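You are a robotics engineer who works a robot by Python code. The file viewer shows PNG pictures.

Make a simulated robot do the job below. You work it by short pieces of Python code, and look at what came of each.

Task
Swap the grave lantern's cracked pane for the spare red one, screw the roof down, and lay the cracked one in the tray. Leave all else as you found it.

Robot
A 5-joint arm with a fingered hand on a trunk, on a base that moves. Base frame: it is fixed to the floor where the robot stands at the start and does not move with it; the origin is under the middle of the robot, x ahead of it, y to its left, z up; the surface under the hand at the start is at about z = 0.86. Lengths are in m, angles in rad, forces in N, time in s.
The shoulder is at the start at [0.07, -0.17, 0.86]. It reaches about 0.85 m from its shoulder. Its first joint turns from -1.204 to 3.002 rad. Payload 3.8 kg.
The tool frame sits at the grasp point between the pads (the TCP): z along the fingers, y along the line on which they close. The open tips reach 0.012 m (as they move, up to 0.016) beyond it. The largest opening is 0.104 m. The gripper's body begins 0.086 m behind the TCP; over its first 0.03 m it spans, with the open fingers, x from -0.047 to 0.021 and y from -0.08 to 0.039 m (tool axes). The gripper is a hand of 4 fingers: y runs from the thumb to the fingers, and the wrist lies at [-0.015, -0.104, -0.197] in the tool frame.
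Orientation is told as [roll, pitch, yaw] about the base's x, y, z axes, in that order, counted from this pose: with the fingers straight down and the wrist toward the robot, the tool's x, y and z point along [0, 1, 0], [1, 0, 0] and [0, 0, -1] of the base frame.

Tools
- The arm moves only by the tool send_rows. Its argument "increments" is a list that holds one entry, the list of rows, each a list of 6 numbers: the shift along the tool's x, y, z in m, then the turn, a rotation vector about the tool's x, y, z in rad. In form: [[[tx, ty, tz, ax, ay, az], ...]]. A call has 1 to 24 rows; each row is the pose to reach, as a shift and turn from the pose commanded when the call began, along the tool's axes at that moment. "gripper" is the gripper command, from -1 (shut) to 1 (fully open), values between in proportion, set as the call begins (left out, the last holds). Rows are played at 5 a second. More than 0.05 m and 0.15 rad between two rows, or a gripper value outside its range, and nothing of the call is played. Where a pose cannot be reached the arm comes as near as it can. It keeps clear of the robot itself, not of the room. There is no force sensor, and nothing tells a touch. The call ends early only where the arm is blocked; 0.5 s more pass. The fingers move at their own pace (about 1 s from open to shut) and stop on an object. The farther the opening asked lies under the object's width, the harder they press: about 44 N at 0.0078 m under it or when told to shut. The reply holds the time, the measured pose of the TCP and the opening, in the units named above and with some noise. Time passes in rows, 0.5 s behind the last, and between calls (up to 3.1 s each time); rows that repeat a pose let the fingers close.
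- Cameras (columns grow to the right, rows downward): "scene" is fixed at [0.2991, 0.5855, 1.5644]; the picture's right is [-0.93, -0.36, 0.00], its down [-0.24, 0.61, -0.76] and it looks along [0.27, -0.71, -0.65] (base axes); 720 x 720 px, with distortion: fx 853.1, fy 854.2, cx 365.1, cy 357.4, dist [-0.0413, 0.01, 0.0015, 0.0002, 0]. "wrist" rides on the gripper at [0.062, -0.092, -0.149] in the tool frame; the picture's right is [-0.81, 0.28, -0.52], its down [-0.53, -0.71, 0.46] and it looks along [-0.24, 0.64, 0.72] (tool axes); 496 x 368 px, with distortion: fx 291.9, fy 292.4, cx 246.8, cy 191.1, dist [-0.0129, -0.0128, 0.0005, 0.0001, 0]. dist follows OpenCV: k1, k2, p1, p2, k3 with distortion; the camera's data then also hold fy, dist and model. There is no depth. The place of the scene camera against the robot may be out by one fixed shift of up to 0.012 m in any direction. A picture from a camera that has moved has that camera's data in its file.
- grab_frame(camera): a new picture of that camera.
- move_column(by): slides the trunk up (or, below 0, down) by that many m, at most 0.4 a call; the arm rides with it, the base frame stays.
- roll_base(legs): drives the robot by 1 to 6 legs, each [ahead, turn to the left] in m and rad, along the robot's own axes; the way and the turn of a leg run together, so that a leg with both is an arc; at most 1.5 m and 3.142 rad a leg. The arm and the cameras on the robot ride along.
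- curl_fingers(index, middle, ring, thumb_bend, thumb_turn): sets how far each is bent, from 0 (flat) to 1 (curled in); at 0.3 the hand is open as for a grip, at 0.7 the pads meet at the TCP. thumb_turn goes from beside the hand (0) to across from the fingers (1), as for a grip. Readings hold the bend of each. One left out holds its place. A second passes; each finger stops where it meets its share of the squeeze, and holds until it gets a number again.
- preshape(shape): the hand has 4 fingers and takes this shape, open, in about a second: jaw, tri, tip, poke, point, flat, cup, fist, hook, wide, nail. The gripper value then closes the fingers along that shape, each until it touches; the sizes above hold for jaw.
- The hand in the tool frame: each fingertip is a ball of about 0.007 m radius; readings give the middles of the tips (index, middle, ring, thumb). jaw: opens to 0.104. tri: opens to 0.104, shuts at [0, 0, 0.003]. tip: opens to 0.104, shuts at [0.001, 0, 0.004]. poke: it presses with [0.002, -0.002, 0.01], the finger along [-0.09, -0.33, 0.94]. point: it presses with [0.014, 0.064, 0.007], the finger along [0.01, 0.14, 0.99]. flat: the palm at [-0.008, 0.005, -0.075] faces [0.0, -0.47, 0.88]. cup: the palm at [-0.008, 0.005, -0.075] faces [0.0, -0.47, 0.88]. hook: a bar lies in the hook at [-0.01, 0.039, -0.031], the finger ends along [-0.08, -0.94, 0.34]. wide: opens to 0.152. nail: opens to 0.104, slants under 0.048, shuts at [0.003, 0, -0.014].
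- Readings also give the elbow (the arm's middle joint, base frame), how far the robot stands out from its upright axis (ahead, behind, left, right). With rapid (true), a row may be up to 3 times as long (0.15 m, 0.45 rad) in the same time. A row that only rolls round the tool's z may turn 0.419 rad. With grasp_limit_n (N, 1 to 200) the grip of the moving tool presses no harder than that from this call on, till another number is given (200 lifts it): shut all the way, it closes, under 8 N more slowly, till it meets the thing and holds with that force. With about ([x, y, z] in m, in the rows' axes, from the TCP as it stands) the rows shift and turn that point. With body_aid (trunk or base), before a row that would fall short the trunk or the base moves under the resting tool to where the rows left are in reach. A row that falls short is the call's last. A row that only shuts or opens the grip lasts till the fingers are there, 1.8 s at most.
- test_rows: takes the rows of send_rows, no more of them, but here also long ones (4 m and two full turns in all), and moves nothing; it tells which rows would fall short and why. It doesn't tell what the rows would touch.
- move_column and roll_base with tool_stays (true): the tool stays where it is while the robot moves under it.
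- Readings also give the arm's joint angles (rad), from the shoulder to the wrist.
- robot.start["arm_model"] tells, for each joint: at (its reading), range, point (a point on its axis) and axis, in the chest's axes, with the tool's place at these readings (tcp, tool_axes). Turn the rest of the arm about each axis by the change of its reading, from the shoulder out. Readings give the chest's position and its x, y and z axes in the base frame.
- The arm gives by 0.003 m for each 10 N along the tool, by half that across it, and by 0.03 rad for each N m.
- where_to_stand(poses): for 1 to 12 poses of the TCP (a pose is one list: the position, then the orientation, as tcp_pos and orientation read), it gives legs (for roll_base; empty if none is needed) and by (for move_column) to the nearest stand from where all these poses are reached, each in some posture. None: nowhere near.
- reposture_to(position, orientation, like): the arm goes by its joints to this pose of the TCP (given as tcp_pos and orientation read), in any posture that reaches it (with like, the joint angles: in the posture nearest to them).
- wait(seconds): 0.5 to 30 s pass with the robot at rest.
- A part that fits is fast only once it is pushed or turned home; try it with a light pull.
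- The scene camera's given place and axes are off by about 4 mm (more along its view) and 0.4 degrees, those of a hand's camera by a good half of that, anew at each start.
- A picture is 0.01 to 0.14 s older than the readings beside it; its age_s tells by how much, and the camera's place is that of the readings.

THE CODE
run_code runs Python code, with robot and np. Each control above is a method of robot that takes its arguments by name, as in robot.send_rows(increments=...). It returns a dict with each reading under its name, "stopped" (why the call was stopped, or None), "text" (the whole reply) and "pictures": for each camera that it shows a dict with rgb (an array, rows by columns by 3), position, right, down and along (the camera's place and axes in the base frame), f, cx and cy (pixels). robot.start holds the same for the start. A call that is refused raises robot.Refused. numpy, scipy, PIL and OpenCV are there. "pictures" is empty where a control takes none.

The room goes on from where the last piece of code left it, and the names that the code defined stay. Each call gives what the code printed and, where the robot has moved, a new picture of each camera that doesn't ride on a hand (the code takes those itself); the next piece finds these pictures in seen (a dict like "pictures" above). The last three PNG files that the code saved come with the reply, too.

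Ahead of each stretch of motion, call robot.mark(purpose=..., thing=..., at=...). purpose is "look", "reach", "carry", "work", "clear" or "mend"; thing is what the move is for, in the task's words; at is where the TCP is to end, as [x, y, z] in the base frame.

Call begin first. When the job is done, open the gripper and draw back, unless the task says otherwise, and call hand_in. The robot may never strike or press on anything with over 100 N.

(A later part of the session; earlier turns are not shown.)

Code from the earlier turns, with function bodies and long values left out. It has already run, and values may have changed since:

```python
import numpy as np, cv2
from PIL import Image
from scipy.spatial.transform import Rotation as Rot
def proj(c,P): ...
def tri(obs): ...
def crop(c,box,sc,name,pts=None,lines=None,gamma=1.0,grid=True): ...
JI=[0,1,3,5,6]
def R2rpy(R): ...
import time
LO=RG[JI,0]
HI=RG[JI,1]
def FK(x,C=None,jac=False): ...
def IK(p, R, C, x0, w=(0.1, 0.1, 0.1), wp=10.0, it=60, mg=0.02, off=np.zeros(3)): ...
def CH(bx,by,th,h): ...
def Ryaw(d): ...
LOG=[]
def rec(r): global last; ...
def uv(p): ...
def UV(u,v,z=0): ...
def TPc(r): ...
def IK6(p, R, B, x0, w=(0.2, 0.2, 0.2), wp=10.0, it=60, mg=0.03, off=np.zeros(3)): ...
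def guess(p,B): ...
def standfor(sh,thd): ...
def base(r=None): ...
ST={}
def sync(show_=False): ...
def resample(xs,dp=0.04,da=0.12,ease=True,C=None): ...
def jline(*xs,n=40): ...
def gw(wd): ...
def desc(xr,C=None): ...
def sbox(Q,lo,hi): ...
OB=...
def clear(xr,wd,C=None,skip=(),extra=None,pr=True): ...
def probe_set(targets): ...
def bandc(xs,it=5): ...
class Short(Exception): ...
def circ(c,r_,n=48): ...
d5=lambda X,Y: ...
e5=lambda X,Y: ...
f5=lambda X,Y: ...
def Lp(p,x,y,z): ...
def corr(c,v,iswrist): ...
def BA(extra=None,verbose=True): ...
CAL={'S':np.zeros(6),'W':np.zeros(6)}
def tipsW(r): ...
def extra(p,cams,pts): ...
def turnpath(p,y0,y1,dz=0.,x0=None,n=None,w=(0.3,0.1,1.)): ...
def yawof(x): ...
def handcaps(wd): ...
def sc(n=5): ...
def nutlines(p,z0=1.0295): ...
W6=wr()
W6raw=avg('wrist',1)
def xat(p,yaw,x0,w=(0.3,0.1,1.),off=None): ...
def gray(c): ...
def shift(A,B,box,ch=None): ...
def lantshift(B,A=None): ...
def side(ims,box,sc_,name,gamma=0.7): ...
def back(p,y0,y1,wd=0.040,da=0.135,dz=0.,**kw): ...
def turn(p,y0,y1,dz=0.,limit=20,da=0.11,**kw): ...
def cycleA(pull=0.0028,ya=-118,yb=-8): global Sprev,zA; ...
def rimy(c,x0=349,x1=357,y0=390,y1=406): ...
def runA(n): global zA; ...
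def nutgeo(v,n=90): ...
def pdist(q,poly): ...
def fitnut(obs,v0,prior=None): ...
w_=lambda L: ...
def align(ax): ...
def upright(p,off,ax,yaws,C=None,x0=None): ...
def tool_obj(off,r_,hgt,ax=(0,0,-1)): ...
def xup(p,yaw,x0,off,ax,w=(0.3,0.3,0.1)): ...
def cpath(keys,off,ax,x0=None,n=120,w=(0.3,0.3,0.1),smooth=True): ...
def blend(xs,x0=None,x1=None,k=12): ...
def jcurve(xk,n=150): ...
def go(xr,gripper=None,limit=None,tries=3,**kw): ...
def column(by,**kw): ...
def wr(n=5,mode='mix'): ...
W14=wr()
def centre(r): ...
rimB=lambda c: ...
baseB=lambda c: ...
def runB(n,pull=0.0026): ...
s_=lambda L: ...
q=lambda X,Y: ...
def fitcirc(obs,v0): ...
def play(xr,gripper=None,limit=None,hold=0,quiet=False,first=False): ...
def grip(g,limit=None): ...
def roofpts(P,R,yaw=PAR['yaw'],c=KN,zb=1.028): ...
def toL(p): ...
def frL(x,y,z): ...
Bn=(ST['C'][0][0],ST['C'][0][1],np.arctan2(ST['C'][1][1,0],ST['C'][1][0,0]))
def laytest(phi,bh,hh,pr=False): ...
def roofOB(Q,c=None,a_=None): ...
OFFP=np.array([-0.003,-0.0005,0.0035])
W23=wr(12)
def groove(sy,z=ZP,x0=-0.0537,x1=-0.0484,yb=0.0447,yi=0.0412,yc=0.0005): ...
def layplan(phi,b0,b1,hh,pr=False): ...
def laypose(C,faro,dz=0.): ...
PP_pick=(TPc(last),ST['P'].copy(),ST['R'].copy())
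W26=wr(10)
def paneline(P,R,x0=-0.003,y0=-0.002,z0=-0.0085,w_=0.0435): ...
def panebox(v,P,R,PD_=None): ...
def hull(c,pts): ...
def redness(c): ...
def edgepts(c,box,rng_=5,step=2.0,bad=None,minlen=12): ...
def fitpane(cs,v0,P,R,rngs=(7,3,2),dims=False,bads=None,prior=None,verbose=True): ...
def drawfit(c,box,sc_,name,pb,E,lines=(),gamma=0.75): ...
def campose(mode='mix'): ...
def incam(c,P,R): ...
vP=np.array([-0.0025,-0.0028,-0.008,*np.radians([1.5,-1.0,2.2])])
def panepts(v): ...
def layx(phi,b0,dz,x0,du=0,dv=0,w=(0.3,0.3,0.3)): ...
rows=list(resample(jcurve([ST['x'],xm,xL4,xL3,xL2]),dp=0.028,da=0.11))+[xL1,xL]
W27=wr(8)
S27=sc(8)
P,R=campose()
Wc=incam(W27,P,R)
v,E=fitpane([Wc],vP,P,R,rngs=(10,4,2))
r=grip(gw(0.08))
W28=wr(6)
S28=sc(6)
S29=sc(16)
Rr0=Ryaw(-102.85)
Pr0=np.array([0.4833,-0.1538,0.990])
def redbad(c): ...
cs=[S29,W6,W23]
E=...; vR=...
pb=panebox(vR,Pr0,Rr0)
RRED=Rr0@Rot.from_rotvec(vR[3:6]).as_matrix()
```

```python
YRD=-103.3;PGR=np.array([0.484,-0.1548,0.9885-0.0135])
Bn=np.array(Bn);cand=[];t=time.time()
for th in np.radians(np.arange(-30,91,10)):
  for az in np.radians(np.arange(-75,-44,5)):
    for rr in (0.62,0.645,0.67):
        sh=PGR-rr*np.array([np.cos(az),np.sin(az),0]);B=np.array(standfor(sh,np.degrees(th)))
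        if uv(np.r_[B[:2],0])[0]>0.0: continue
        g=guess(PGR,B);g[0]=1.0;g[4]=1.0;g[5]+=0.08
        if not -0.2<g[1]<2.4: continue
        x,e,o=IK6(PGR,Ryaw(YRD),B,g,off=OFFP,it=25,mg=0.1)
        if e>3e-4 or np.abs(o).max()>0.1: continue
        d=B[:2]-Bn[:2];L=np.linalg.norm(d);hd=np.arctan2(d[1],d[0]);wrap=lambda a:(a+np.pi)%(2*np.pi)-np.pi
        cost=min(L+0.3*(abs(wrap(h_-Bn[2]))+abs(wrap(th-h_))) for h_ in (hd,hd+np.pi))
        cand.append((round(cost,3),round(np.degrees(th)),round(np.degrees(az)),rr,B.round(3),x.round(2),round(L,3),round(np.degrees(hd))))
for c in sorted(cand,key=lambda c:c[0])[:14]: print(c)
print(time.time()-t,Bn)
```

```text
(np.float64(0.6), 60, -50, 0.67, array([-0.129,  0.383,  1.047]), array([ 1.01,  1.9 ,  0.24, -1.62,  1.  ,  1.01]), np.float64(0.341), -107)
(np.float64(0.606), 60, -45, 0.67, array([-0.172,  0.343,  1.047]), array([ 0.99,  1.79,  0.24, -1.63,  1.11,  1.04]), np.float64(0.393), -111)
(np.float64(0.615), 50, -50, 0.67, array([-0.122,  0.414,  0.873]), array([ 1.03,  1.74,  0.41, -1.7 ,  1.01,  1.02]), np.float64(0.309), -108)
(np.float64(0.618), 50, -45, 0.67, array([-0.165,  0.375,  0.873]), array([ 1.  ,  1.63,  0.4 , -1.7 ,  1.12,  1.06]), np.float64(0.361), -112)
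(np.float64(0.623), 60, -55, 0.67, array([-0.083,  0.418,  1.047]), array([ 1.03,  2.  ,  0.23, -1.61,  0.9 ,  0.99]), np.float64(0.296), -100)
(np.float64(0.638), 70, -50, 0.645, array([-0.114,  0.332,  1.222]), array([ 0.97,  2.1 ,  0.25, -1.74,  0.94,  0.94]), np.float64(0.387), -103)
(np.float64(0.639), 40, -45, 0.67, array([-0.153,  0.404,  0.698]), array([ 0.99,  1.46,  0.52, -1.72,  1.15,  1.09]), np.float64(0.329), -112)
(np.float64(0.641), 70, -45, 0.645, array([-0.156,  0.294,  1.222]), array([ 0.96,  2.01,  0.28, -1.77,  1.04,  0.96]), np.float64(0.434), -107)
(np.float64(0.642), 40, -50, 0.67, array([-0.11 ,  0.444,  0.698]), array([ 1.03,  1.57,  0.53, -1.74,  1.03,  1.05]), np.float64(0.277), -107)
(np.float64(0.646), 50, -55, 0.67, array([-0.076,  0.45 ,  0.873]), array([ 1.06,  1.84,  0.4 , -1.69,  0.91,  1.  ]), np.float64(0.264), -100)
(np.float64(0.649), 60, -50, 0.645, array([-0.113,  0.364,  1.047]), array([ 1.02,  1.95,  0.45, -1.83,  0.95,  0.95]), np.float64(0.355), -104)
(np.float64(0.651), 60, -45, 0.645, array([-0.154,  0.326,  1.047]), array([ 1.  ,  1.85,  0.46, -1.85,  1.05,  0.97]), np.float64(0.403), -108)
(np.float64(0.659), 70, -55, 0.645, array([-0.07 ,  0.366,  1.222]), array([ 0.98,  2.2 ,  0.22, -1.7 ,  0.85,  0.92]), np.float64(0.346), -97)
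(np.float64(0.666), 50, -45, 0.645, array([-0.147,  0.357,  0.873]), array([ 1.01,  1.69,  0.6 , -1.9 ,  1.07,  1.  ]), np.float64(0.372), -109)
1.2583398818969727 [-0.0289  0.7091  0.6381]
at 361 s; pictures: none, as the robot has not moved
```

```python
az=np.radians(-50);sh=PGR-0.662*np.array([np.cos(az),np.sin(az),0]);BS2=np.array(standfor(sh,45))
g=np.array([1.03,1.66,0.47,-1.72,1.02,1.04]);xS6,e,o=IK6(PGR,Ryaw(YRD),BS2,g,off=OFFP);print(BS2,xS6,e,o)
P,R=FK(ST['x'],ST['C']);TO=np.array([-0.01,0.048,0.004]);tp=P+R@TO;eb=UV(np.cos(np.radians(76)),np.sin(np.radians(76)))
ks=[];x=ST['x']
for d,dz in [(0.005,0),(0.011,0),(0.017,0.002),(0.021,0.012),(0.021,0.04),(0.012,0.10)]:
    x,e,o=IK(tp+eb*d+[0,0,dz],R,ST['C'],x,w=(0.2,0.2,0.2),wp=30,off=TO,mg=0.05);ks.append(x);print(x,round(e,5),np.degrees(o).round(1))
xm=0.5*(ks[-1]+xS6[:5])+[0.3,-0.1,0.25,-0.05,0]
rows=ks[:3]+list(resample(jcurve(ks[2:]+[xm,xS6[:5]]),dp=0.028,da=0.125));desc(rows);clear(rows,0.08);print(len(rows))
```

```text
[-0.1112  0.423   0.7854] [ 1.0343  1.6717  0.5368 -1.7842  1.0062  1.0166] 2.0770370905276122e-16 [0. 0. 0.]
[ 1.0539  0.8253  0.1779 -1.558  -1.2406] 0.0 [-0.1 -0.2  0.2]
[ 1.0518  0.8172  0.1895 -1.562  -1.2323] 0.0 [-0.2 -0.5  0.4]
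[ 1.0505  0.8103  0.2063 -1.5736 -1.2253] 0.0 [-0.3 -0.7  0.5]
[ 1.0512  0.8106  0.2431 -1.6157 -1.2258] 0.0 [-0.2 -0.4  0.3]
[ 1.0519  0.826   0.3319 -1.7244 -1.2411] 0.0 [ 0.3  0.4 -0.3]
[ 1.0502  0.8721  0.5152 -1.9274 -1.2865] 1e-05 [ 1.1  1.1 -0.9]
[ 1.05  0.83  0.18 -1.56 -1.24] tcp [0.641 0.385 0.918] uv [0.528 0.53 ] rpy [ 4. 60. 66.] elb [0.3  0.64 1.18] wr [0.58 0.64 1.11]
[ 1.05  0.82  0.19 -1.56 -1.23] tcp [0.644 0.39  0.918] uv [0.529 0.536] rpy [ 4. 60. 65.] elb [0.3  0.64 1.18] wr [0.58 0.65 1.11]
[ 1.05  0.81  0.21 -1.57 -1.23] tcp [0.646 0.396 0.92 ] uv [0.53  0.542] rpy [ 3. 60. 65.] elb [0.3  0.64 1.18] wr [0.58 0.65 1.11]
[ 1.05  0.81  0.25 -1.63 -1.23] tcp [0.649 0.4   0.933] uv [0.531 0.546] rpy [ 4. 60. 66.] elb [0.3  0.64 1.18] wr [0.58 0.66 1.12]
[ 1.05  0.83  0.34 -1.73 -1.24] tcp [0.649 0.399 0.96 ] uv [0.532 0.546] rpy [ 6. 61. 67.] elb [0.3  0.63 1.18] wr [0.59 0.66 1.15]
[ 1.05  0.84  0.42 -1.84 -1.27] tcp [0.646 0.398 0.988] uv [0.529 0.544] rpy [ 9. 61. 69.] elb [0.3  0.63 1.18] wr [0.59 0.66 1.17]
[ 1.05  0.87  0.5  -1.92 -1.29] tcp [0.645 0.393 1.015] uv [0.529 0.539] rpy [ 9. 61. 69.] elb [0.3  0.62 1.19] wr [0.59 0.65 1.2 ]
[ 1.06  0.9   0.56 -1.93 -1.25] tcp [0.654 0.383 1.039] uv [0.541 0.531] rpy [-1. 60. 58.] elb [0.31 0.61 1.19] wr [0.59 0.64 1.23]
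[ 1.09  0.92  0.6  -1.93 -1.17] tcp [0.661 0.376 1.06 ] uv [0.549 0.527] rpy [-10.  58.  46.] elb [0.31 0.61 1.2 ] wr [0.59 0.63 1.25]
[ 1.12  0.95  0.63 -1.92 -1.08] tcp [0.666 0.372 1.08 ] uv [0.555 0.523] rpy [-17.  54.  35.] elb [0.31 0.6  1.21] wr [0.58 0.62 1.28]
[ 1.15  0.97  0.66 -1.92 -1.  ] tcp [0.669 0.367 1.097] uv [0.559 0.52 ] rpy [-21.  50.  27.] elb [0.31 0.6  1.22] wr [0.58 0.61 1.3 ]
[ 1.18  0.99  0.68 -1.92 -0.9 ] tcp [0.672 0.363 1.114] uv [0.563 0.516] rpy [-23.  46.  19.] elb [0.31 0.59 1.23] wr [0.58 0.6  1.32]
[ 1.2   1.01  0.7  -1.92 -0.81] tcp [0.673 0.358 1.129] uv [0.565 0.512] rpy [-25.  42.  13.] elb [0.31 0.58 1.23] wr [0.58 0.59 1.34]
[ 1.23  1.03  0.72 -1.92 -0.72] tcp [0.674 0.353 1.143] uv [0.568 0.507] rpy [-25.  38.   7.] elb [0.31 0.58 1.24] wr [0.57 0.58 1.35]
[ 1.26  1.05  0.73 -1.92 -0.63] tcp [0.675 0.347 1.157] uv [0.569 0.502] rpy [-24.  34.   1.] elb [0.31 0.57 1.25] wr [0.57 0.57 1.37]
[ 1.28  1.07  0.74 -1.92 -0.53] tcp [0.674 0.341 1.169] uv [0.57  0.496] rpy [-23.  30.  -4.] elb [0.31 0.57 1.25] wr [0.56 0.56 1.38]
[ 1.3   1.09  0.76 -1.91 -0.44] tcp [0.673 0.334 1.18 ] uv [0.571 0.488] rpy [-22.  26.  -9.] elb [0.31 0.56 1.26] wr [0.56 0.55 1.4 ]
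[ 1.32  1.11  0.77 -1.91 -0.35] tcp [0.671 0.326 1.19 ] uv [0.571 0.48 ] rpy [-20.  23. -15.] elb [0.31 0.55 1.26] wr [0.55 0.53 1.41]
[ 1.33  1.14  0.77 -1.91 -0.25] tcp [0.669 0.316 1.199] uv [0.571 0.47 ] rpy [-18.  20. -20.] elb [0.3  0.54 1.27] wr [0.55 0.52 1.42]
[ 1.34  1.17  0.78 -1.91 -0.16] tcp [0.664 0.303 1.205] uv [0.57  0.457] rpy [-16.  18. -26.] elb [0.3  0.54 1.27] wr [0.54 0.5  1.42]
[ 1.34  1.2   0.78 -1.9  -0.06] tcp [0.658 0.289 1.208] uv [0.567 0.441] rpy [-14.  17. -32.] elb [0.3  0.53 1.27] wr [0.54 0.49 1.43]
[ 1.34  1.23  0.77 -1.9   0.03] tcp [0.651 0.273 1.211] uv [0.564 0.423] rpy [-12.  15. -39.] elb [0.3  0.51 1.27] wr [0.53 0.47 1.43]
[ 1.33  1.27  0.77 -1.89  0.13] tcp [0.643 0.256 1.213] uv [0.561 0.405] rpy [-11.  14. -45.] elb [0.29 0.5  1.27] wr [0.53 0.45 1.43]
[ 1.32  1.3   0.76 -1.89  0.22] tcp [0.634 0.238 1.215] uv [0.556 0.386] rpy [ -9.  13. -52.] elb [0.29 0.49 1.28] wr [0.52 0.43 1.43]
[ 1.31  1.34  0.75 -1.88  0.31] tcp [0.623 0.219 1.216] uv [0.551 0.365] rpy [ -8.  12. -58.] elb [0.28 0.48 1.28] wr [0.51 0.42 1.43]
[ 1.29  1.38  0.74 -1.87  0.41] tcp [0.612 0.199 1.216] uv [0.545 0.343] rpy [ -6.  11. -65.] elb [0.28 0.47 1.28] wr [0.51 0.4  1.43]
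[ 1.27  1.42  0.72 -1.86  0.5 ] tcp [0.599 0.178 1.217] uv [0.537 0.319] rpy [ -5.  10. -72.] elb [0.27 0.46 1.28] wr [0.5  0.38 1.43]
[ 1.24  1.46  0.7  -1.85  0.59] tcp [0.584 0.157 1.217] uv [0.527 0.295] rpy [ -4.   9. -78.] elb [0.26 0.45 1.29] wr [0.49 0.36 1.43]
[ 1.21  1.5   0.68 -1.84  0.68] tcp [0.567 0.135 1.218] uv [0.516 0.269] rpy [ -3.   7. -85.] elb [0.26 0.44 1.29] wr [0.49 0.34 1.43]
[ 1.17  1.54  0.65 -1.82  0.76] tcp [0.548 0.114 1.219] uv [0.504 0.244] rpy [ -3.   6. -91.] elb [0.25 0.43 1.29] wr [0.48 0.32 1.43]
[ 1.14  1.58  0.62 -1.81  0.84] tcp [0.529 0.094 1.221] uv [0.49 0.22] rpy [ -2.   4. -98.] elb [0.24 0.42 1.3 ] wr [0.47 0.31 1.43]
[ 1.1   1.62  0.59 -1.8   0.91] tcp [0.509 0.075 1.225] uv [0.476 0.197] rpy [  -1.    3. -103.] elb [0.24 0.41 1.3 ] wr [0.46 0.29 1.43]
[ 1.06  1.65  0.55 -1.79  0.97] tcp [0.488 0.057 1.229] uv [0.46  0.175] rpy [  -0.    1. -109.] elb [0.23 0.41 1.31] wr [0.45 0.28 1.43]
[ 1.03  1.67  0.54 -1.78  1.01] tcp [0.478 0.049 1.232] uv [0.451 0.164] rpy [   0.   -0. -112.] elb [0.23 0.4  1.31] wr [0.45 0.27 1.43]
clear {'tray': (-0.0036, 2, 4), 'table': (0.007, 0, 5)}
34
at 361 s; pictures: none, as the robot has not moved
```

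```python
v,E=fitpane([incam(W28,*campose())],np.array([-0.003,0.039,0.002,np.radians(21),0,0.03]),*campose(),rngs=(8,4,2));pb=panebox(v,*campose());print([uv(p).round(4) for p in pb[:4]],[uv(p).round(4) for p in tipsW(last)])
ks=[];x=ST['x']
for d,dz in [(0.004,0),(0.008,0),(0.012,0.001),(0.0145,0.007),(0.016,0.018),(0.016,0.045),(0.010,0.10)]:
    x,e,o=IK(tp+eb*d+[0,0,dz],R,ST['C'],x,w=(0.2,0.2,0.2),wp=30,off=TO,mg=0.05);ks.append(x)
rows1=ks[:5]+list(resample(jcurve(ks[4:]+[xm,xS6[:5]]),dp=0.028,da=0.125));clear(rows1,0.08);print([clear([k],0.08,pr=False)['tray'] for k in ks[:6]],len(rows1))
```

```text
pane in tool [-0.0037  0.0491  0.0119] [22.98 -0.64  1.7 ] [0.087 0.124] n [161] mad 0.08
[array([0.5739, 0.5276, 0.8705]), array([0.4895, 0.5486, 0.8714]), array([0.574 , 0.5279, 0.8675]), array([0.4895, 0.5489, 0.8684])] [array([0.5246, 0.5466, 0.8748]), array([0.541 , 0.5426, 0.8744]), array([0.5569, 0.5415, 0.8753]), array([0.5222, 0.5002, 0.9584])]
clear {'tray': (-0.0023, 2, 4), 'table': (0.007, 0, 5)}
[(0.0029, 0, 4), (-0.001, 0, 4), (-0.0023, 0, 4), (-0.0012, 0, 4), (0.005, 0, 6), (0.0245, 0, 3)] 36
at 361 s; pictures: none, as the robot has not moved
```

```python
ks=[];x=ST['x']
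for d,dz,db in [(0.004,0,1),(0.008,0.0,2),(0.0115,0.002,3),(0.014,0.007,3.5)]:
    x,e,o=IK(tp+eb*d+[0,0,dz],R@Rot.from_rotvec([-np.radians(db),0,0]).as_matrix(),ST['C'],x,w=(0.3,0.15,0.15),wp=30,off=TO,mg=0.05);ks.append(x);print(x,np.degrees(o).round(1),np.degrees(np.arcsin(-FK(x,ST['C'])[1][2,2])).round(1),clear([x],0.08,pr=False)['tray'])
r=play(ks)
W30=wr(6);S30=sc(6)
crop(W30,(60,100,380,368),3.5,'a.png');side([S28,S30],(0,580,260,720),2.7,'b.png')
```

```text
[ 1.0788  0.8322  0.1393 -1.5364 -1.2507] [ 0.  0. -0.] 30.5 (0.003, 0, 5)
[ 1.1017  0.8324  0.1106 -1.518  -1.2537] [ 0.   0.1 -0. ] 31.5 (-0.0002, 0, 4)
[ 1.1259  0.8346  0.0857 -1.5065 -1.2588] [ 0.   0.2 -0.1] 32.5 (0.0008, 0, 4)
[ 1.1396  0.8371  0.085  -1.5175 -1.2628] [ 0.   0.4 -0.3] 32.9 (0.0002, 0, 4)
t 362.1 tcp [0.6454 0.3896 0.9248] err [ 0.8 -0.9  1.2] [-0.   0.1 -0. ] aim [0.  0.  0.1] w 0.0784 h 1.2697
at 362 s; pictures: scene, a.png, b.png
```

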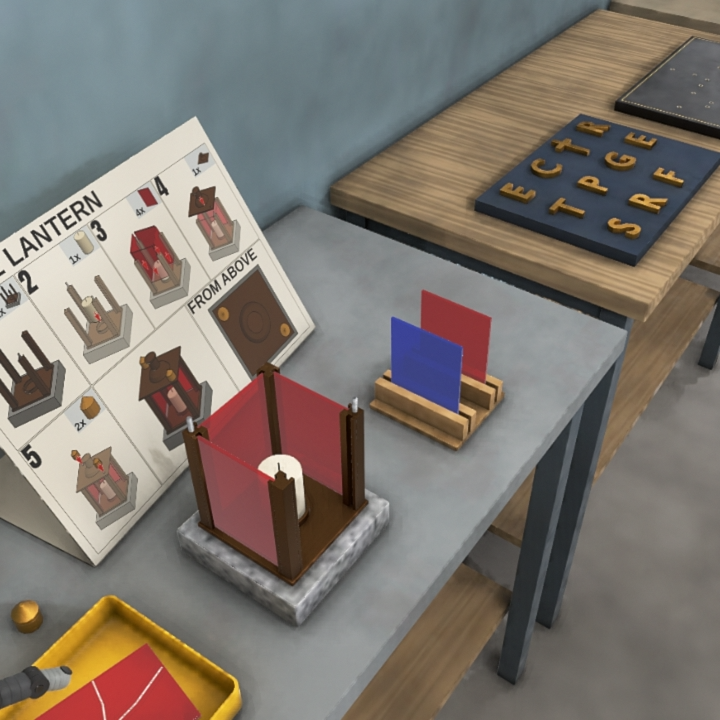

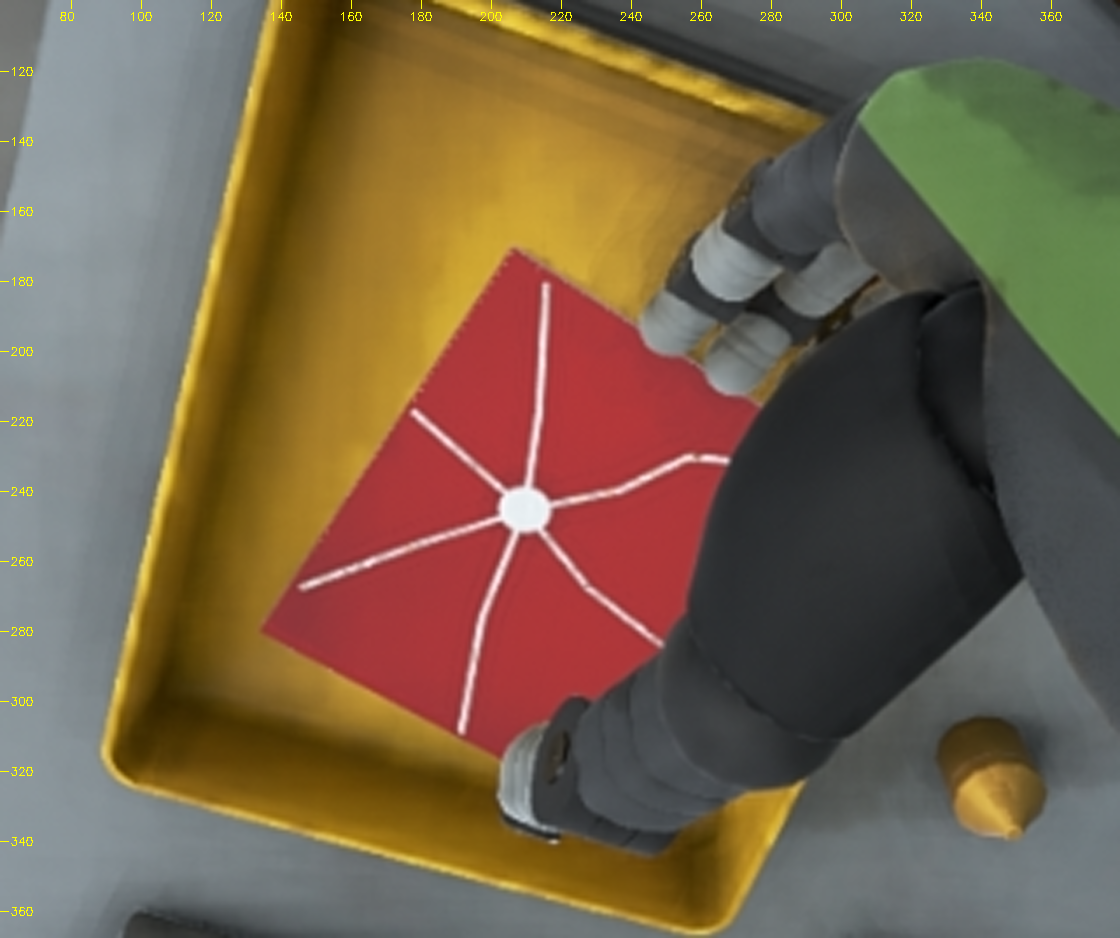

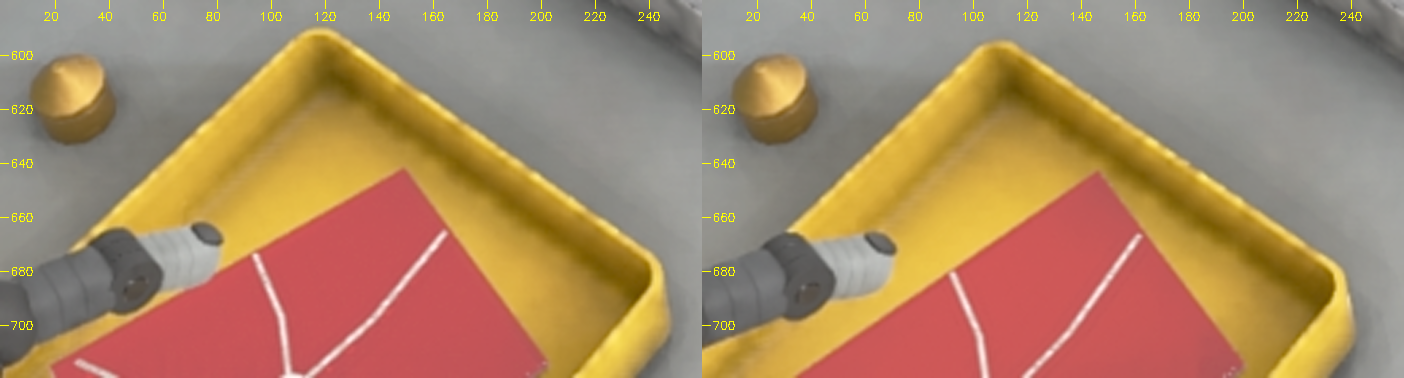

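```python
OB['tray']=lambda Q:np.maximum(sbox(Q,(0.437,0.406,0.86),(0.604,0.615,0.892)),-sbox(Q,(0.443,0.411,0.864),(0.599,0.609,1.2)))
P,R=FK(ST['x'],ST['C']);tp=P+R@TO;ks=[];x=ST['x']
for d,dz in [(-0.003,0.012),(-0.006,0.04),(-0.012,0.09)]:
    x,e,o=IK(tp+eb*d+[0,0,dz],R,ST['C'],x,w=(0.2,0.2,0.2),wp=30,off=TO,mg=0.05);ks.append(x)
xm=0.5*(ks[-1]+xS6[:5])+[0.22,-0.1,0.22,-0.03,0]
rows=list(resample(jcurve([ST['x']]+ks+[xm,xS6[:5]]),dp=0.027,da=0.125));clear(rows,0.06);print(len(rows),[round(FK(x,ST['C'])[0][2],2) for x in rows])
robot.mark(purpose='reach',thing='spare red pane',at=list(map(float,PGR)))
n1=len(rows)//2-4
r=go(rows[:n1]);r=go(rows[n1:],gripper=gw(0.042))
```

```text
clear {'tray': (0.0138, 0, 4), 'table': (0.035, 0, 5)}
31 [np.float64(0.94), np.float64(0.96), np.float64(0.99), np.float64(1.01), np.float64(1.04), np.float64(1.05), np.float64(1.07), np.float64(1.08), np.float64(1.1), np.float64(1.11), np.float64(1.12), np.float64(1.13), np.float64(1.14), np.float64(1.15), np.float64(1.16), np.float64(1.17), np.float64(1.17), np.float64(1.18), np.float64(1.18), np.float64(1.18), np.float64(1.19), np.float64(1.19), np.float64(1.19), np.float64(1.2), np.float64(1.2), np.float64(1.21), np.float64(1.21), np.float64(1.22), np.float64(1.22), np.float64(1.23), np.float64(1.23)]
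t 365.1 tcp [0.6688 0.3367 1.1207] err [ 1.2  1.2 -1.6] [-0.  0. -0.] aim [-0.   0.1  0.2] w 0.0784 h 1.2696
t 369.6 tcp [0.4763 0.0471 1.2315] err [-1.4 -1.5 -0.6] [-0.2  0.   0.2] aim [ 0. -0. -0.] w 0.0411 h 1.2696
at 370 s; pictures: scene
```

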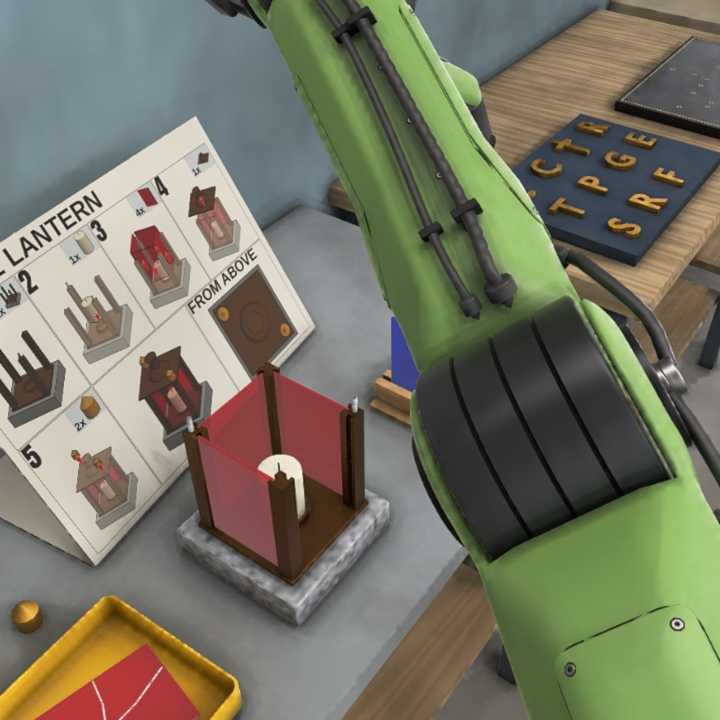

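```python
W31=wr(8)
C_S1=(ST['C'][0].copy(),ST['C'][1].copy());BS1r=Bn.copy()
def legs_to(B0,B1_,rev):
    d=B1_[:2]-B0[:2];hd=np.arctan2(d[1],d[0])+(np.pi if rev else 0);wrap=lambda a:float((a+np.pi)%(2*np.pi)-np.pi)
    return [[0.,wrap(hd-B0[2])],[float(np.linalg.norm(d))*(-1 if rev else 1),0.],[0.,wrap(B1_[2]-hd)]]
legs=legs_to(Bn,BS2,True);print(legs)
r=rec(robot.roll_base(legs=legs));print(r['text'])
def newstand():
    B=base();ST['C']=CH(*B,ST['C'][0][2]);sync()
    Pf,Rf=FK(np.array(last['joint angles'])[JI],ST['C']);print('base',B,'aim-FK',ST['P']-Pf,'meas-aim',TPc(last)[0]-ST['P']);return B
B2=newstand()
print(IK6(PGR,Ryaw(YRD),B2,xS6,off=OFFP))
W32=wr(8);crop(W32,(0,0,496,368),2,'a.png')
```

```text
[[0.0, 0.6523238021272215], [-0.29767233300811186, 0.0], [0.0, -0.5050131860055096]]
time_s: 375.0
tcp_pos: [0.5037, -0.1399, 1.2317]
orientation: [-0.001, -0.001, -1.788]
gripper_width: 0.0411
shape: jaw
bend: [0.54, 0.54, 0.54, 0.54, 1.0]
fingertips: [[0.005, 0.0269, 0.0033], [-0.0112, 0.0281, 0.0043], [-0.0267, 0.0298, -0.0003], [-0.0002, -0.029, 0.0036]]
joint angles: [1.035, 1.676, 0.0, 0.532, 0.0, -1.778, 1.004]
elbow: [0.3014, 0.1229, 1.3143]
trunk travel left (down, up): [-0.722, 0.218]
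robot x, y, heading: [-0.1029, 0.4308, 0.805]
stands out: [0.272, 0.272, 0.309, 0.874]
chest position: [-0.1034, 0.4304, 1.2683]
chest axes: [[0.6942, 0.7198, -0.0003], [-0.7198, 0.6942, 0.0002], [0.0004, 0.0001, 1.0]]
base [-0.1032  0.4306  0.8035] aim-FK [ 0.0011 -0.0001 -0.0008] meas-aim [-0.001   0.0004  0.0001]
(array([ 1.0404,  1.7092,  0.5044, -1.7602,  0.9831,  1.0122]), np.float64(1.594436429147036e-16), array([0., 0., 0.]))
at 375 s; pictures: scene, a.png
```

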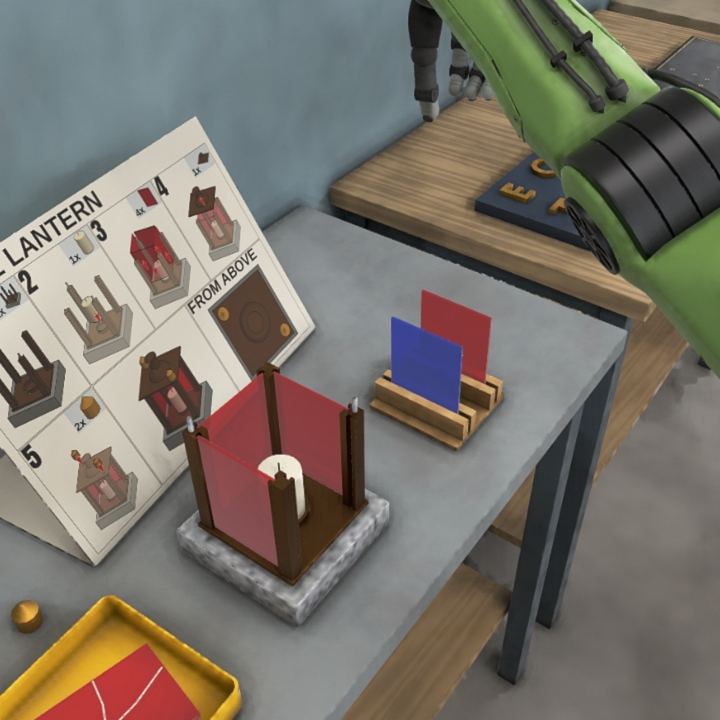

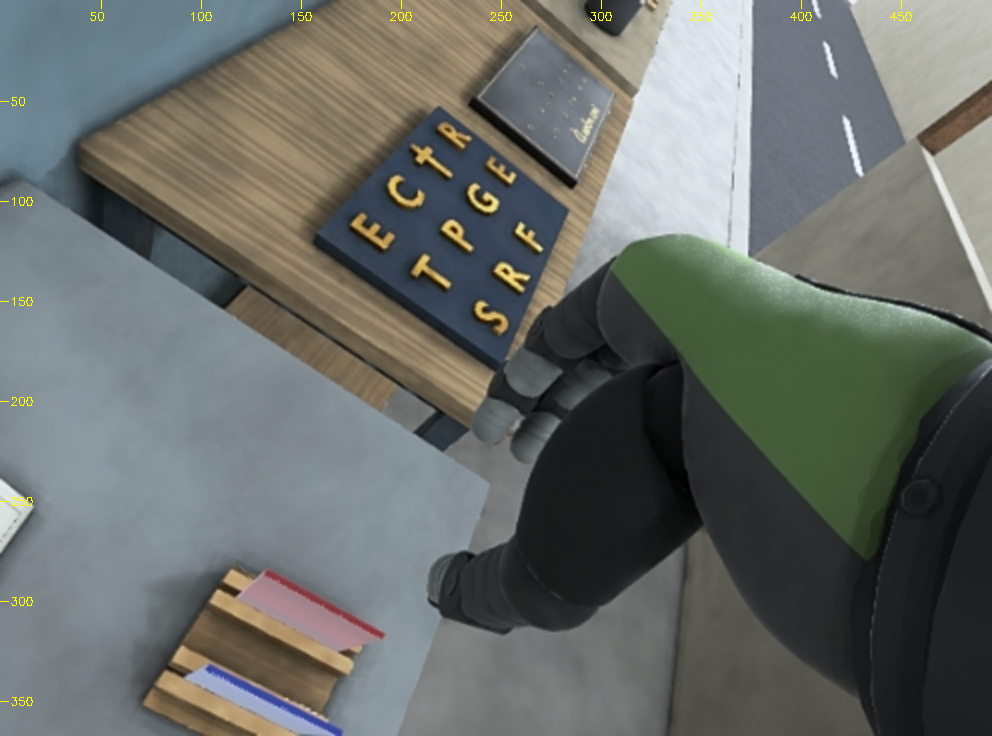

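```python
crop(W32,(100,275,205,368),10,'a.png',gamma=0.8,lines=[panebox(vR,Pr0,Rr0)[[0,1,3,2,0]],panebox(vR,Pr0,Rr0)[[0,4,5,1]]])
def calib(n=8,seed=0,span=(0.25,0.25,0.25,0.1,0.4)):
    rg=np.random.default_rng(seed);tg=[np.clip(ST['x']+rg.uniform(-1,1,5)*span,LO+0.1,HI-0.1) for i in range(n)]
    PB=probe_set(tg);return PB
PB=calib();print([round(float(b_[3])*1000,1) for b_ in PB])
```

```text
[1.5, 0.0, -0.3, 0.0, 0.1, -0.1, 1.3, 0.8]
at 375 s; pictures: scene, a.png
```

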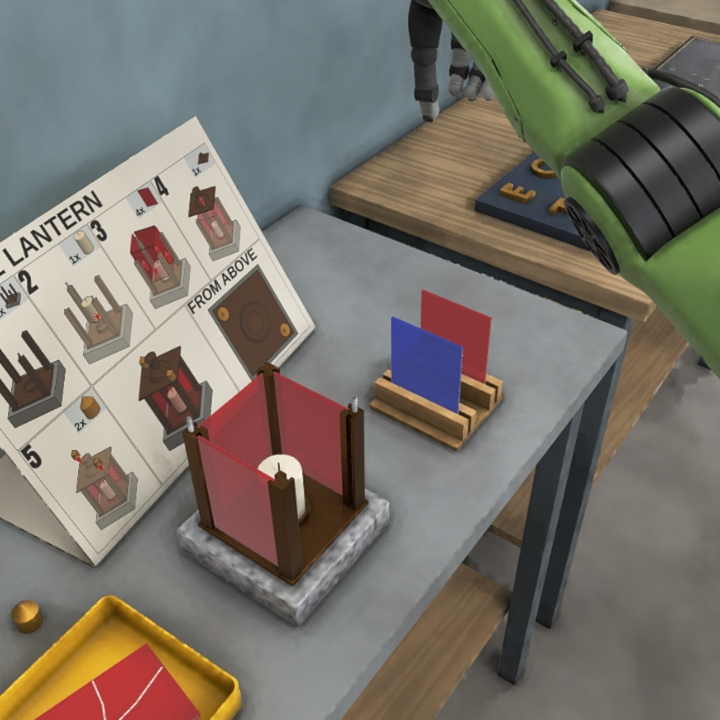

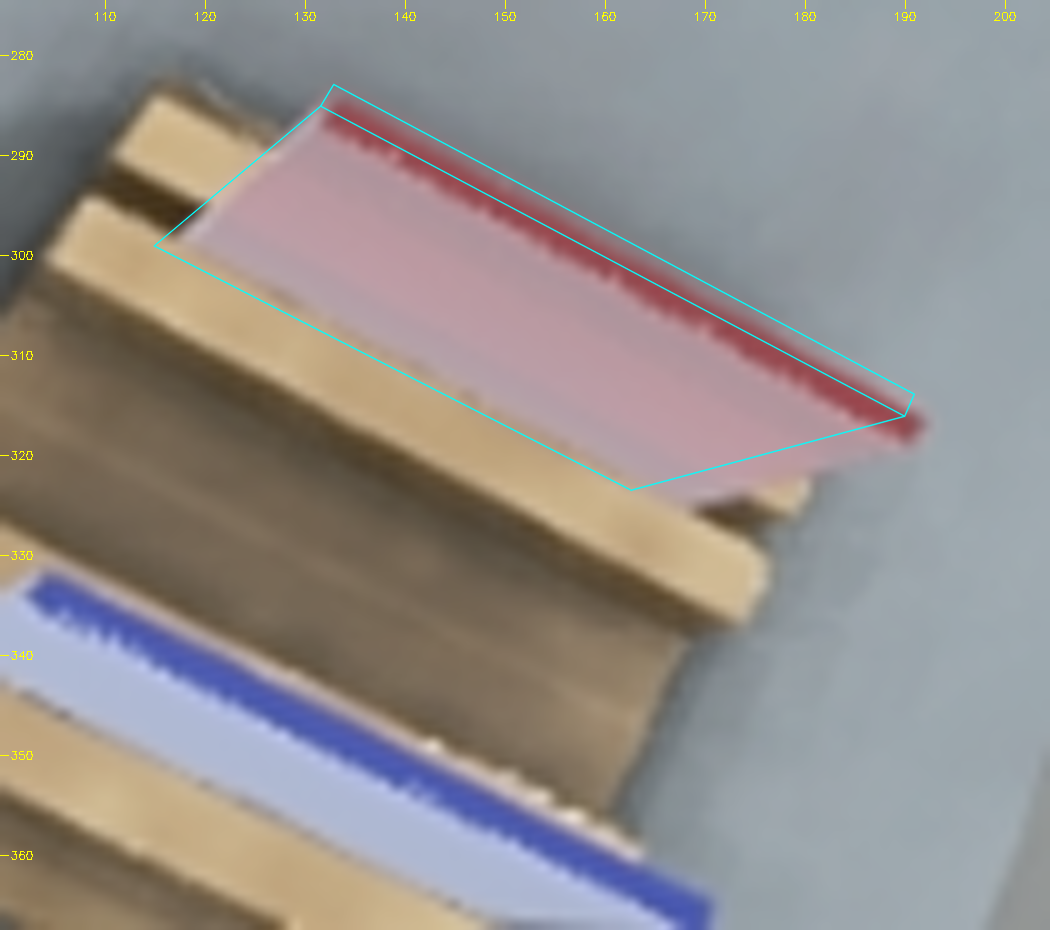

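```python
pf=tri([(W32,(132.5,285.6)),(S29,(421.9,290.4))]);pn=tri([(W32,(191.2,317.6)),(S29,(490.4,317.9))]);print(pf,pn,np.linalg.norm(pf[0]-pn[0]))
d=pf[0]-pn[0];YRD=float(np.degrees(np.arctan2(d[1],d[0]))-90);RED=(pf[0]+pn[0])/2;print(RED,YRD)
OFFP=np.array([-0.003,-0.0012,0.0035])
PGR=RED-[0,0,0.0135]
xS6,e,o=IK6(PGR,Ryaw(YRD),B2,xS6,off=OFFP);print(xS6,e,o)
print(clear([xS6],0.042,skip=('red',)))
```

```text
(array([ 0.5257, -0.1627,  0.9891]), [array([ 0.0446, -0.0123]), array([-0.0461,  0.0127])]) (array([ 0.441 , -0.1411,  0.9897]), [array([ 0.0646, -0.0251]), array([-0.0759,  0.0323])]) 0.08739388395882004
[ 0.4834 -0.1519  0.9894] -104.2974389918162
[ 1.0342  1.7089  0.5105 -1.776   0.9992  1.0119] 3.387999773988765e-16 [0. 0. 0.]
clear {'blue': (-0.0013, 0, 1)}
{'blue': (-0.0013, 0, 1)}
at 375 s; pictures: none, as the robot has not moved
```

```python
OB['blue']=lambda Q:sbox(Q,(0.46,0.028,0.87),(0.552,0.035,0.991));OB['red']=lambda Q:sbox(Q,(0.46,-0.032,0.87),(0.552,-0.027,0.991))
OB['rack']=lambda Q:sbox(Q,(0.444,-0.062,0.86),(0.565,0.054,0.895))
print(clear([xS6],0.042,skip=('red',)))
r=go(resample(jline(ST['x'],xS6[:5]),dp=0.012,da=0.05))
r=column(xS6[5]-ST['C'][0][2])
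W33=wr(8);S33=sc(6)
RREDv=Ryaw(YRD)
crop(W33,(110,150,330,368),4.5,'a.png',gamma=0.8,lines=[panebox(np.zeros(6),RED,RREDv)[[0,1,3,2,0]],panebox(np.zeros(6),RED,RREDv)[[0,4,5,1]]],pts=tipsW(last))
```

```text
clear {'blue': (0.0178, 0, 1)}
{'blue': (0.0178, 0, 1)}
t 375.7 tcp [ 0.486  -0.1531  1.2376] err [0.  0.7 0.1] [ 0. -0.  0.] aim [-0. -0.  0.] w 0.0411 h 1.2698
t 379.2 column -0.25813168364546035 tcp [ 0.4861 -0.1532  0.9797] aim moved [ 0.0004  0.0009 -0.2576] h 1.0098 C 1.0118683163545397 None [-0.464, 0.476]
at 379 s; pictures: scene, a.png
```

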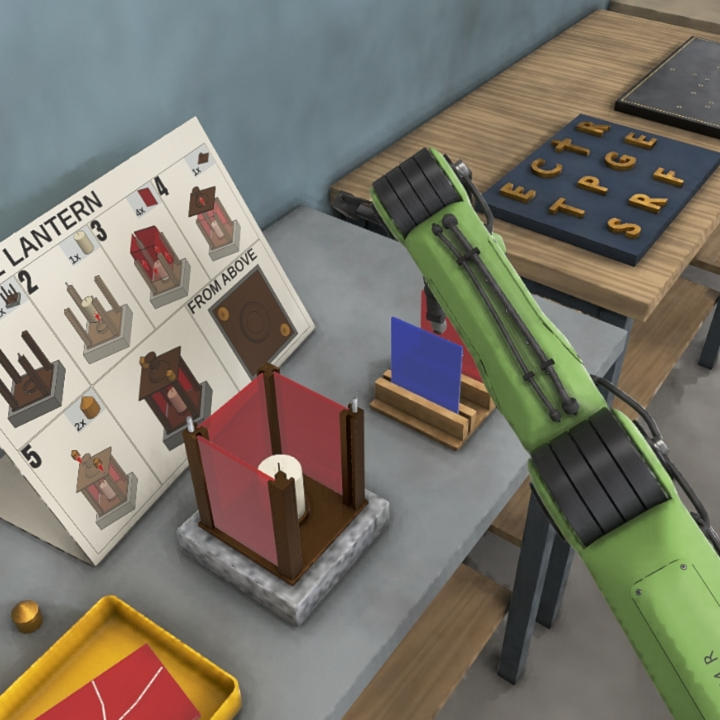

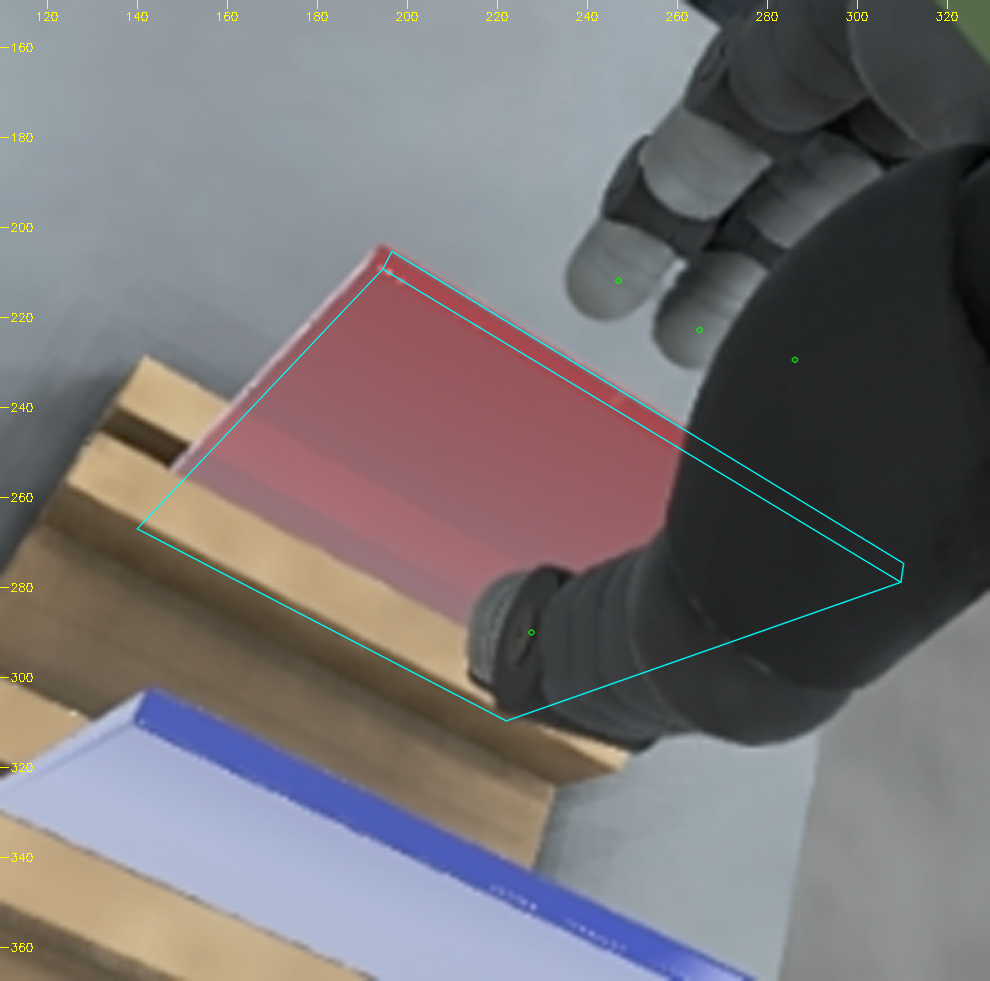

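```python
robot.mark(purpose='work',thing='spare red pane',at=list(map(float,ST['P'])))
r=grip(-1,15);print(r['fingertips'])
W34=wr(8)
robot.mark(purpose='carry',thing='spare red pane',at=list(map(float,frL(-0.051,0.003,1.016))))
r=column(0.21);print(r['fingertips'])
W35=wr(12);S35=sc(10)
P,R=campose();Wc=incam(W35,P,R)
vS,E=fitpane([Wc],np.array([-0.002,-0.002,-0.0095,0.02,0,0.02]),P,R,rngs=(8,4,2))
drawfit(Wc,(110,170,330,368),5,'a.png',panebox(vS,P,R),E[0])
print(shift(S29,S35,(372,312,470,452)))
```

```text
t 381.3 tcp [ 0.4866 -0.1536  0.9788] err [ 0.3 -0.7 -1.1] [-0.4  0.1 -0. ] aim [0. 0. 0.] w 0.0 h 1.0098
[[0.0014, 0.0018, 0.0039], [-0.0112, 0.004, 0.002], [-0.0286, 0.0023, 0.0006], [-0.0008, -0.0108, 0.0027]]
t 384.1 column 0.21 tcp [ 0.4872 -0.1527  1.1885] aim moved [-0.0001  0.0003  0.2101] h 1.2182 C 1.2218683163545396 None [-0.674, 0.266]
[[0.0073, 0.0031, 0.0035], [-0.0096, 0.0039, 0.0027], [-0.0273, 0.0015, 0.0001], [0.001, -0.0096, 0.004]]
pane in tool [-0.0012 -0.0043 -0.0111] [-0.02 -0.11  5.3 ] [0.087 0.124] n [163] mad 0.1
(array([-0.23, -0.13]), 0.816)
at 384 s; pictures: scene, a.png
```

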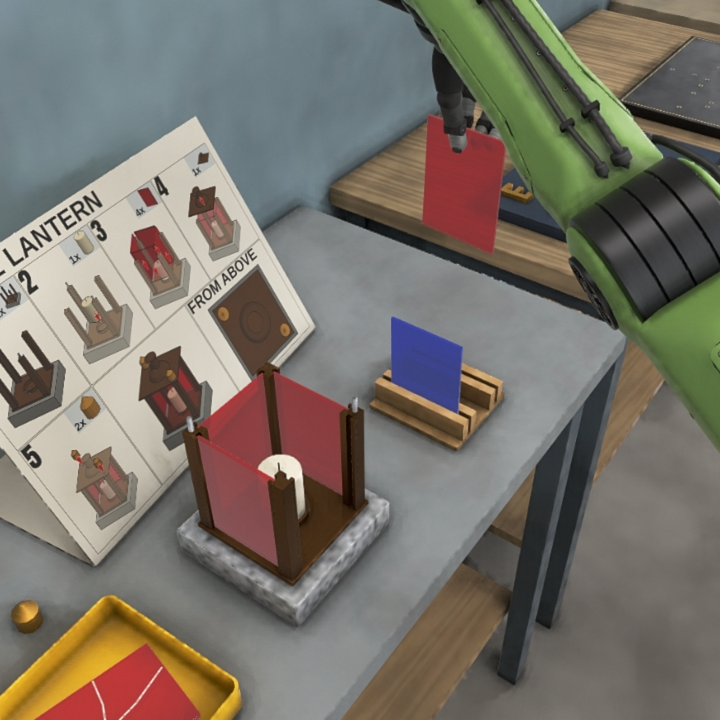

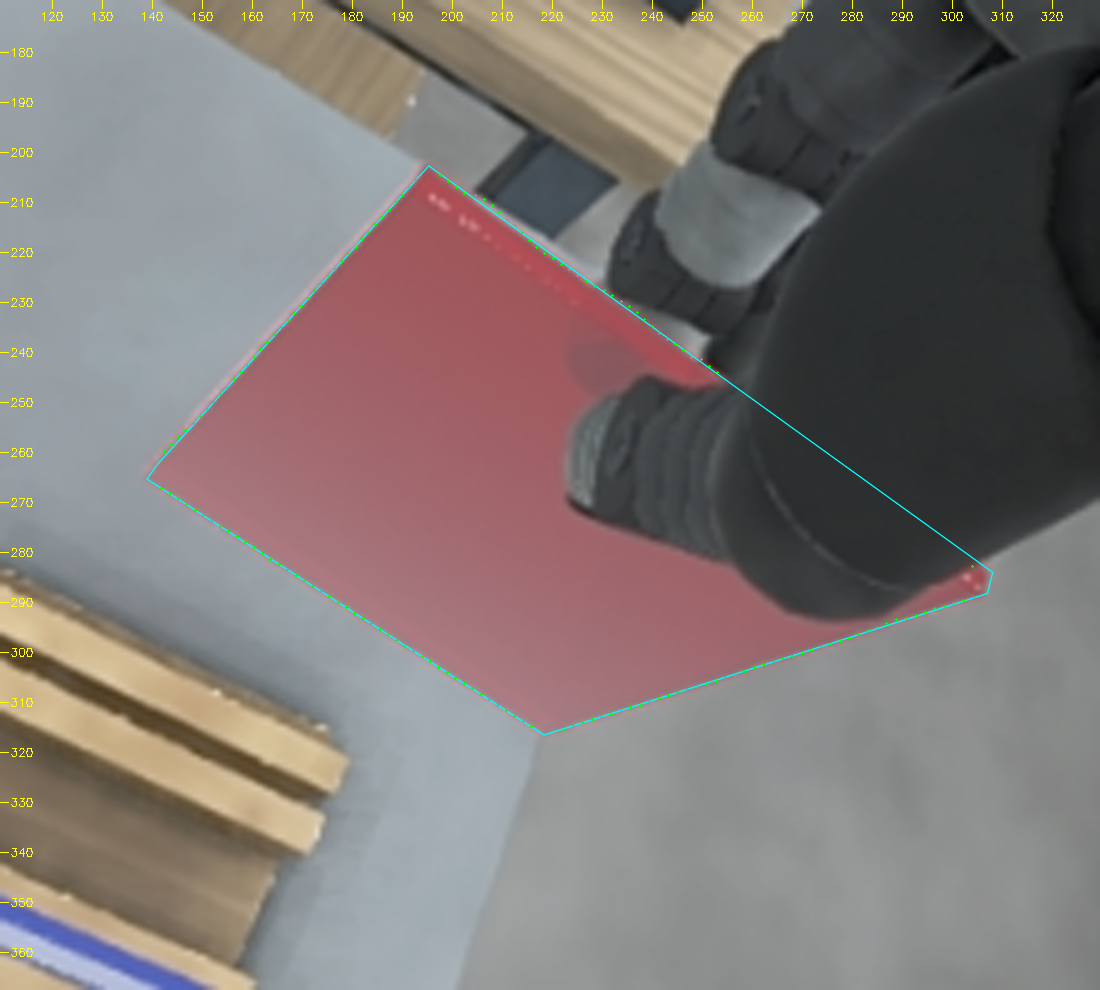

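```python
import inspect
Wn=wr(6);Sn=sc(6)
Image.fromarray(Sn['rgb']).save('s.png')
P,R=campose();v,E=fitpane([incam(Wn,P,R)],vS,P,R)
drawfit(incam(Wn,P,R),(0,0,496,368),2,'w.png',panebox(v,P,R),E[0])
print([ (l['time_s'],l['robot x, y, heading'],l['tcp_pos']) for l in LOG[-14:]])
```

```text
pane in tool [-0.0012 -0.0043 -0.0111] [-0.02 -0.12  5.31] [0.087 0.124] n [163] mad 0.09
[(347.0, [-0.0312, 0.7082, 0.638], [0.5227, 0.1315, 1.0166]), (349.3, [-0.0311, 0.7082, 0.639], [0.5254, 0.1306, 1.0157]), (352.9, [-0.0312, 0.7082, 0.638], [0.5234, 0.1299, 1.2866]), (357.0, [-0.0312, 0.7082, 0.638], [0.664, 0.3652, 1.0822]), (359.1, [-0.0312, 0.7082, 0.638], [0.6396, 0.3808, 0.9184]), (361.0, [-0.0312, 0.7082, 0.638], [0.6394, 0.3806, 0.9186]), (362.1, [-0.0312, 0.7082, 0.638], [0.6454, 0.3896, 0.9248]), (365.1, [-0.0312, 0.7082, 0.638], [0.6688, 0.3367, 1.1207]), (369.6, [-0.0312, 0.7082, 0.638], [0.4763, 0.0471, 1.2315]), (375.0, [-0.1029, 0.4308, 0.805], [0.5037, -0.1399, 1.2317]), (375.7, [-0.103, 0.4308, 0.807], [0.486, -0.1531, 1.2376]), (379.2, [-0.1029, 0.4308, 0.807], [0.4861, -0.1532, 0.9797]), (381.3, [-0.1029, 0.4308, 0.807], [0.4866, -0.1536, 0.9788]), (384.1, [-0.1029, 0.4308, 0.807], [0.4872, -0.1527, 1.1885])]
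at 384 s; pictures: s.png, w.png
```

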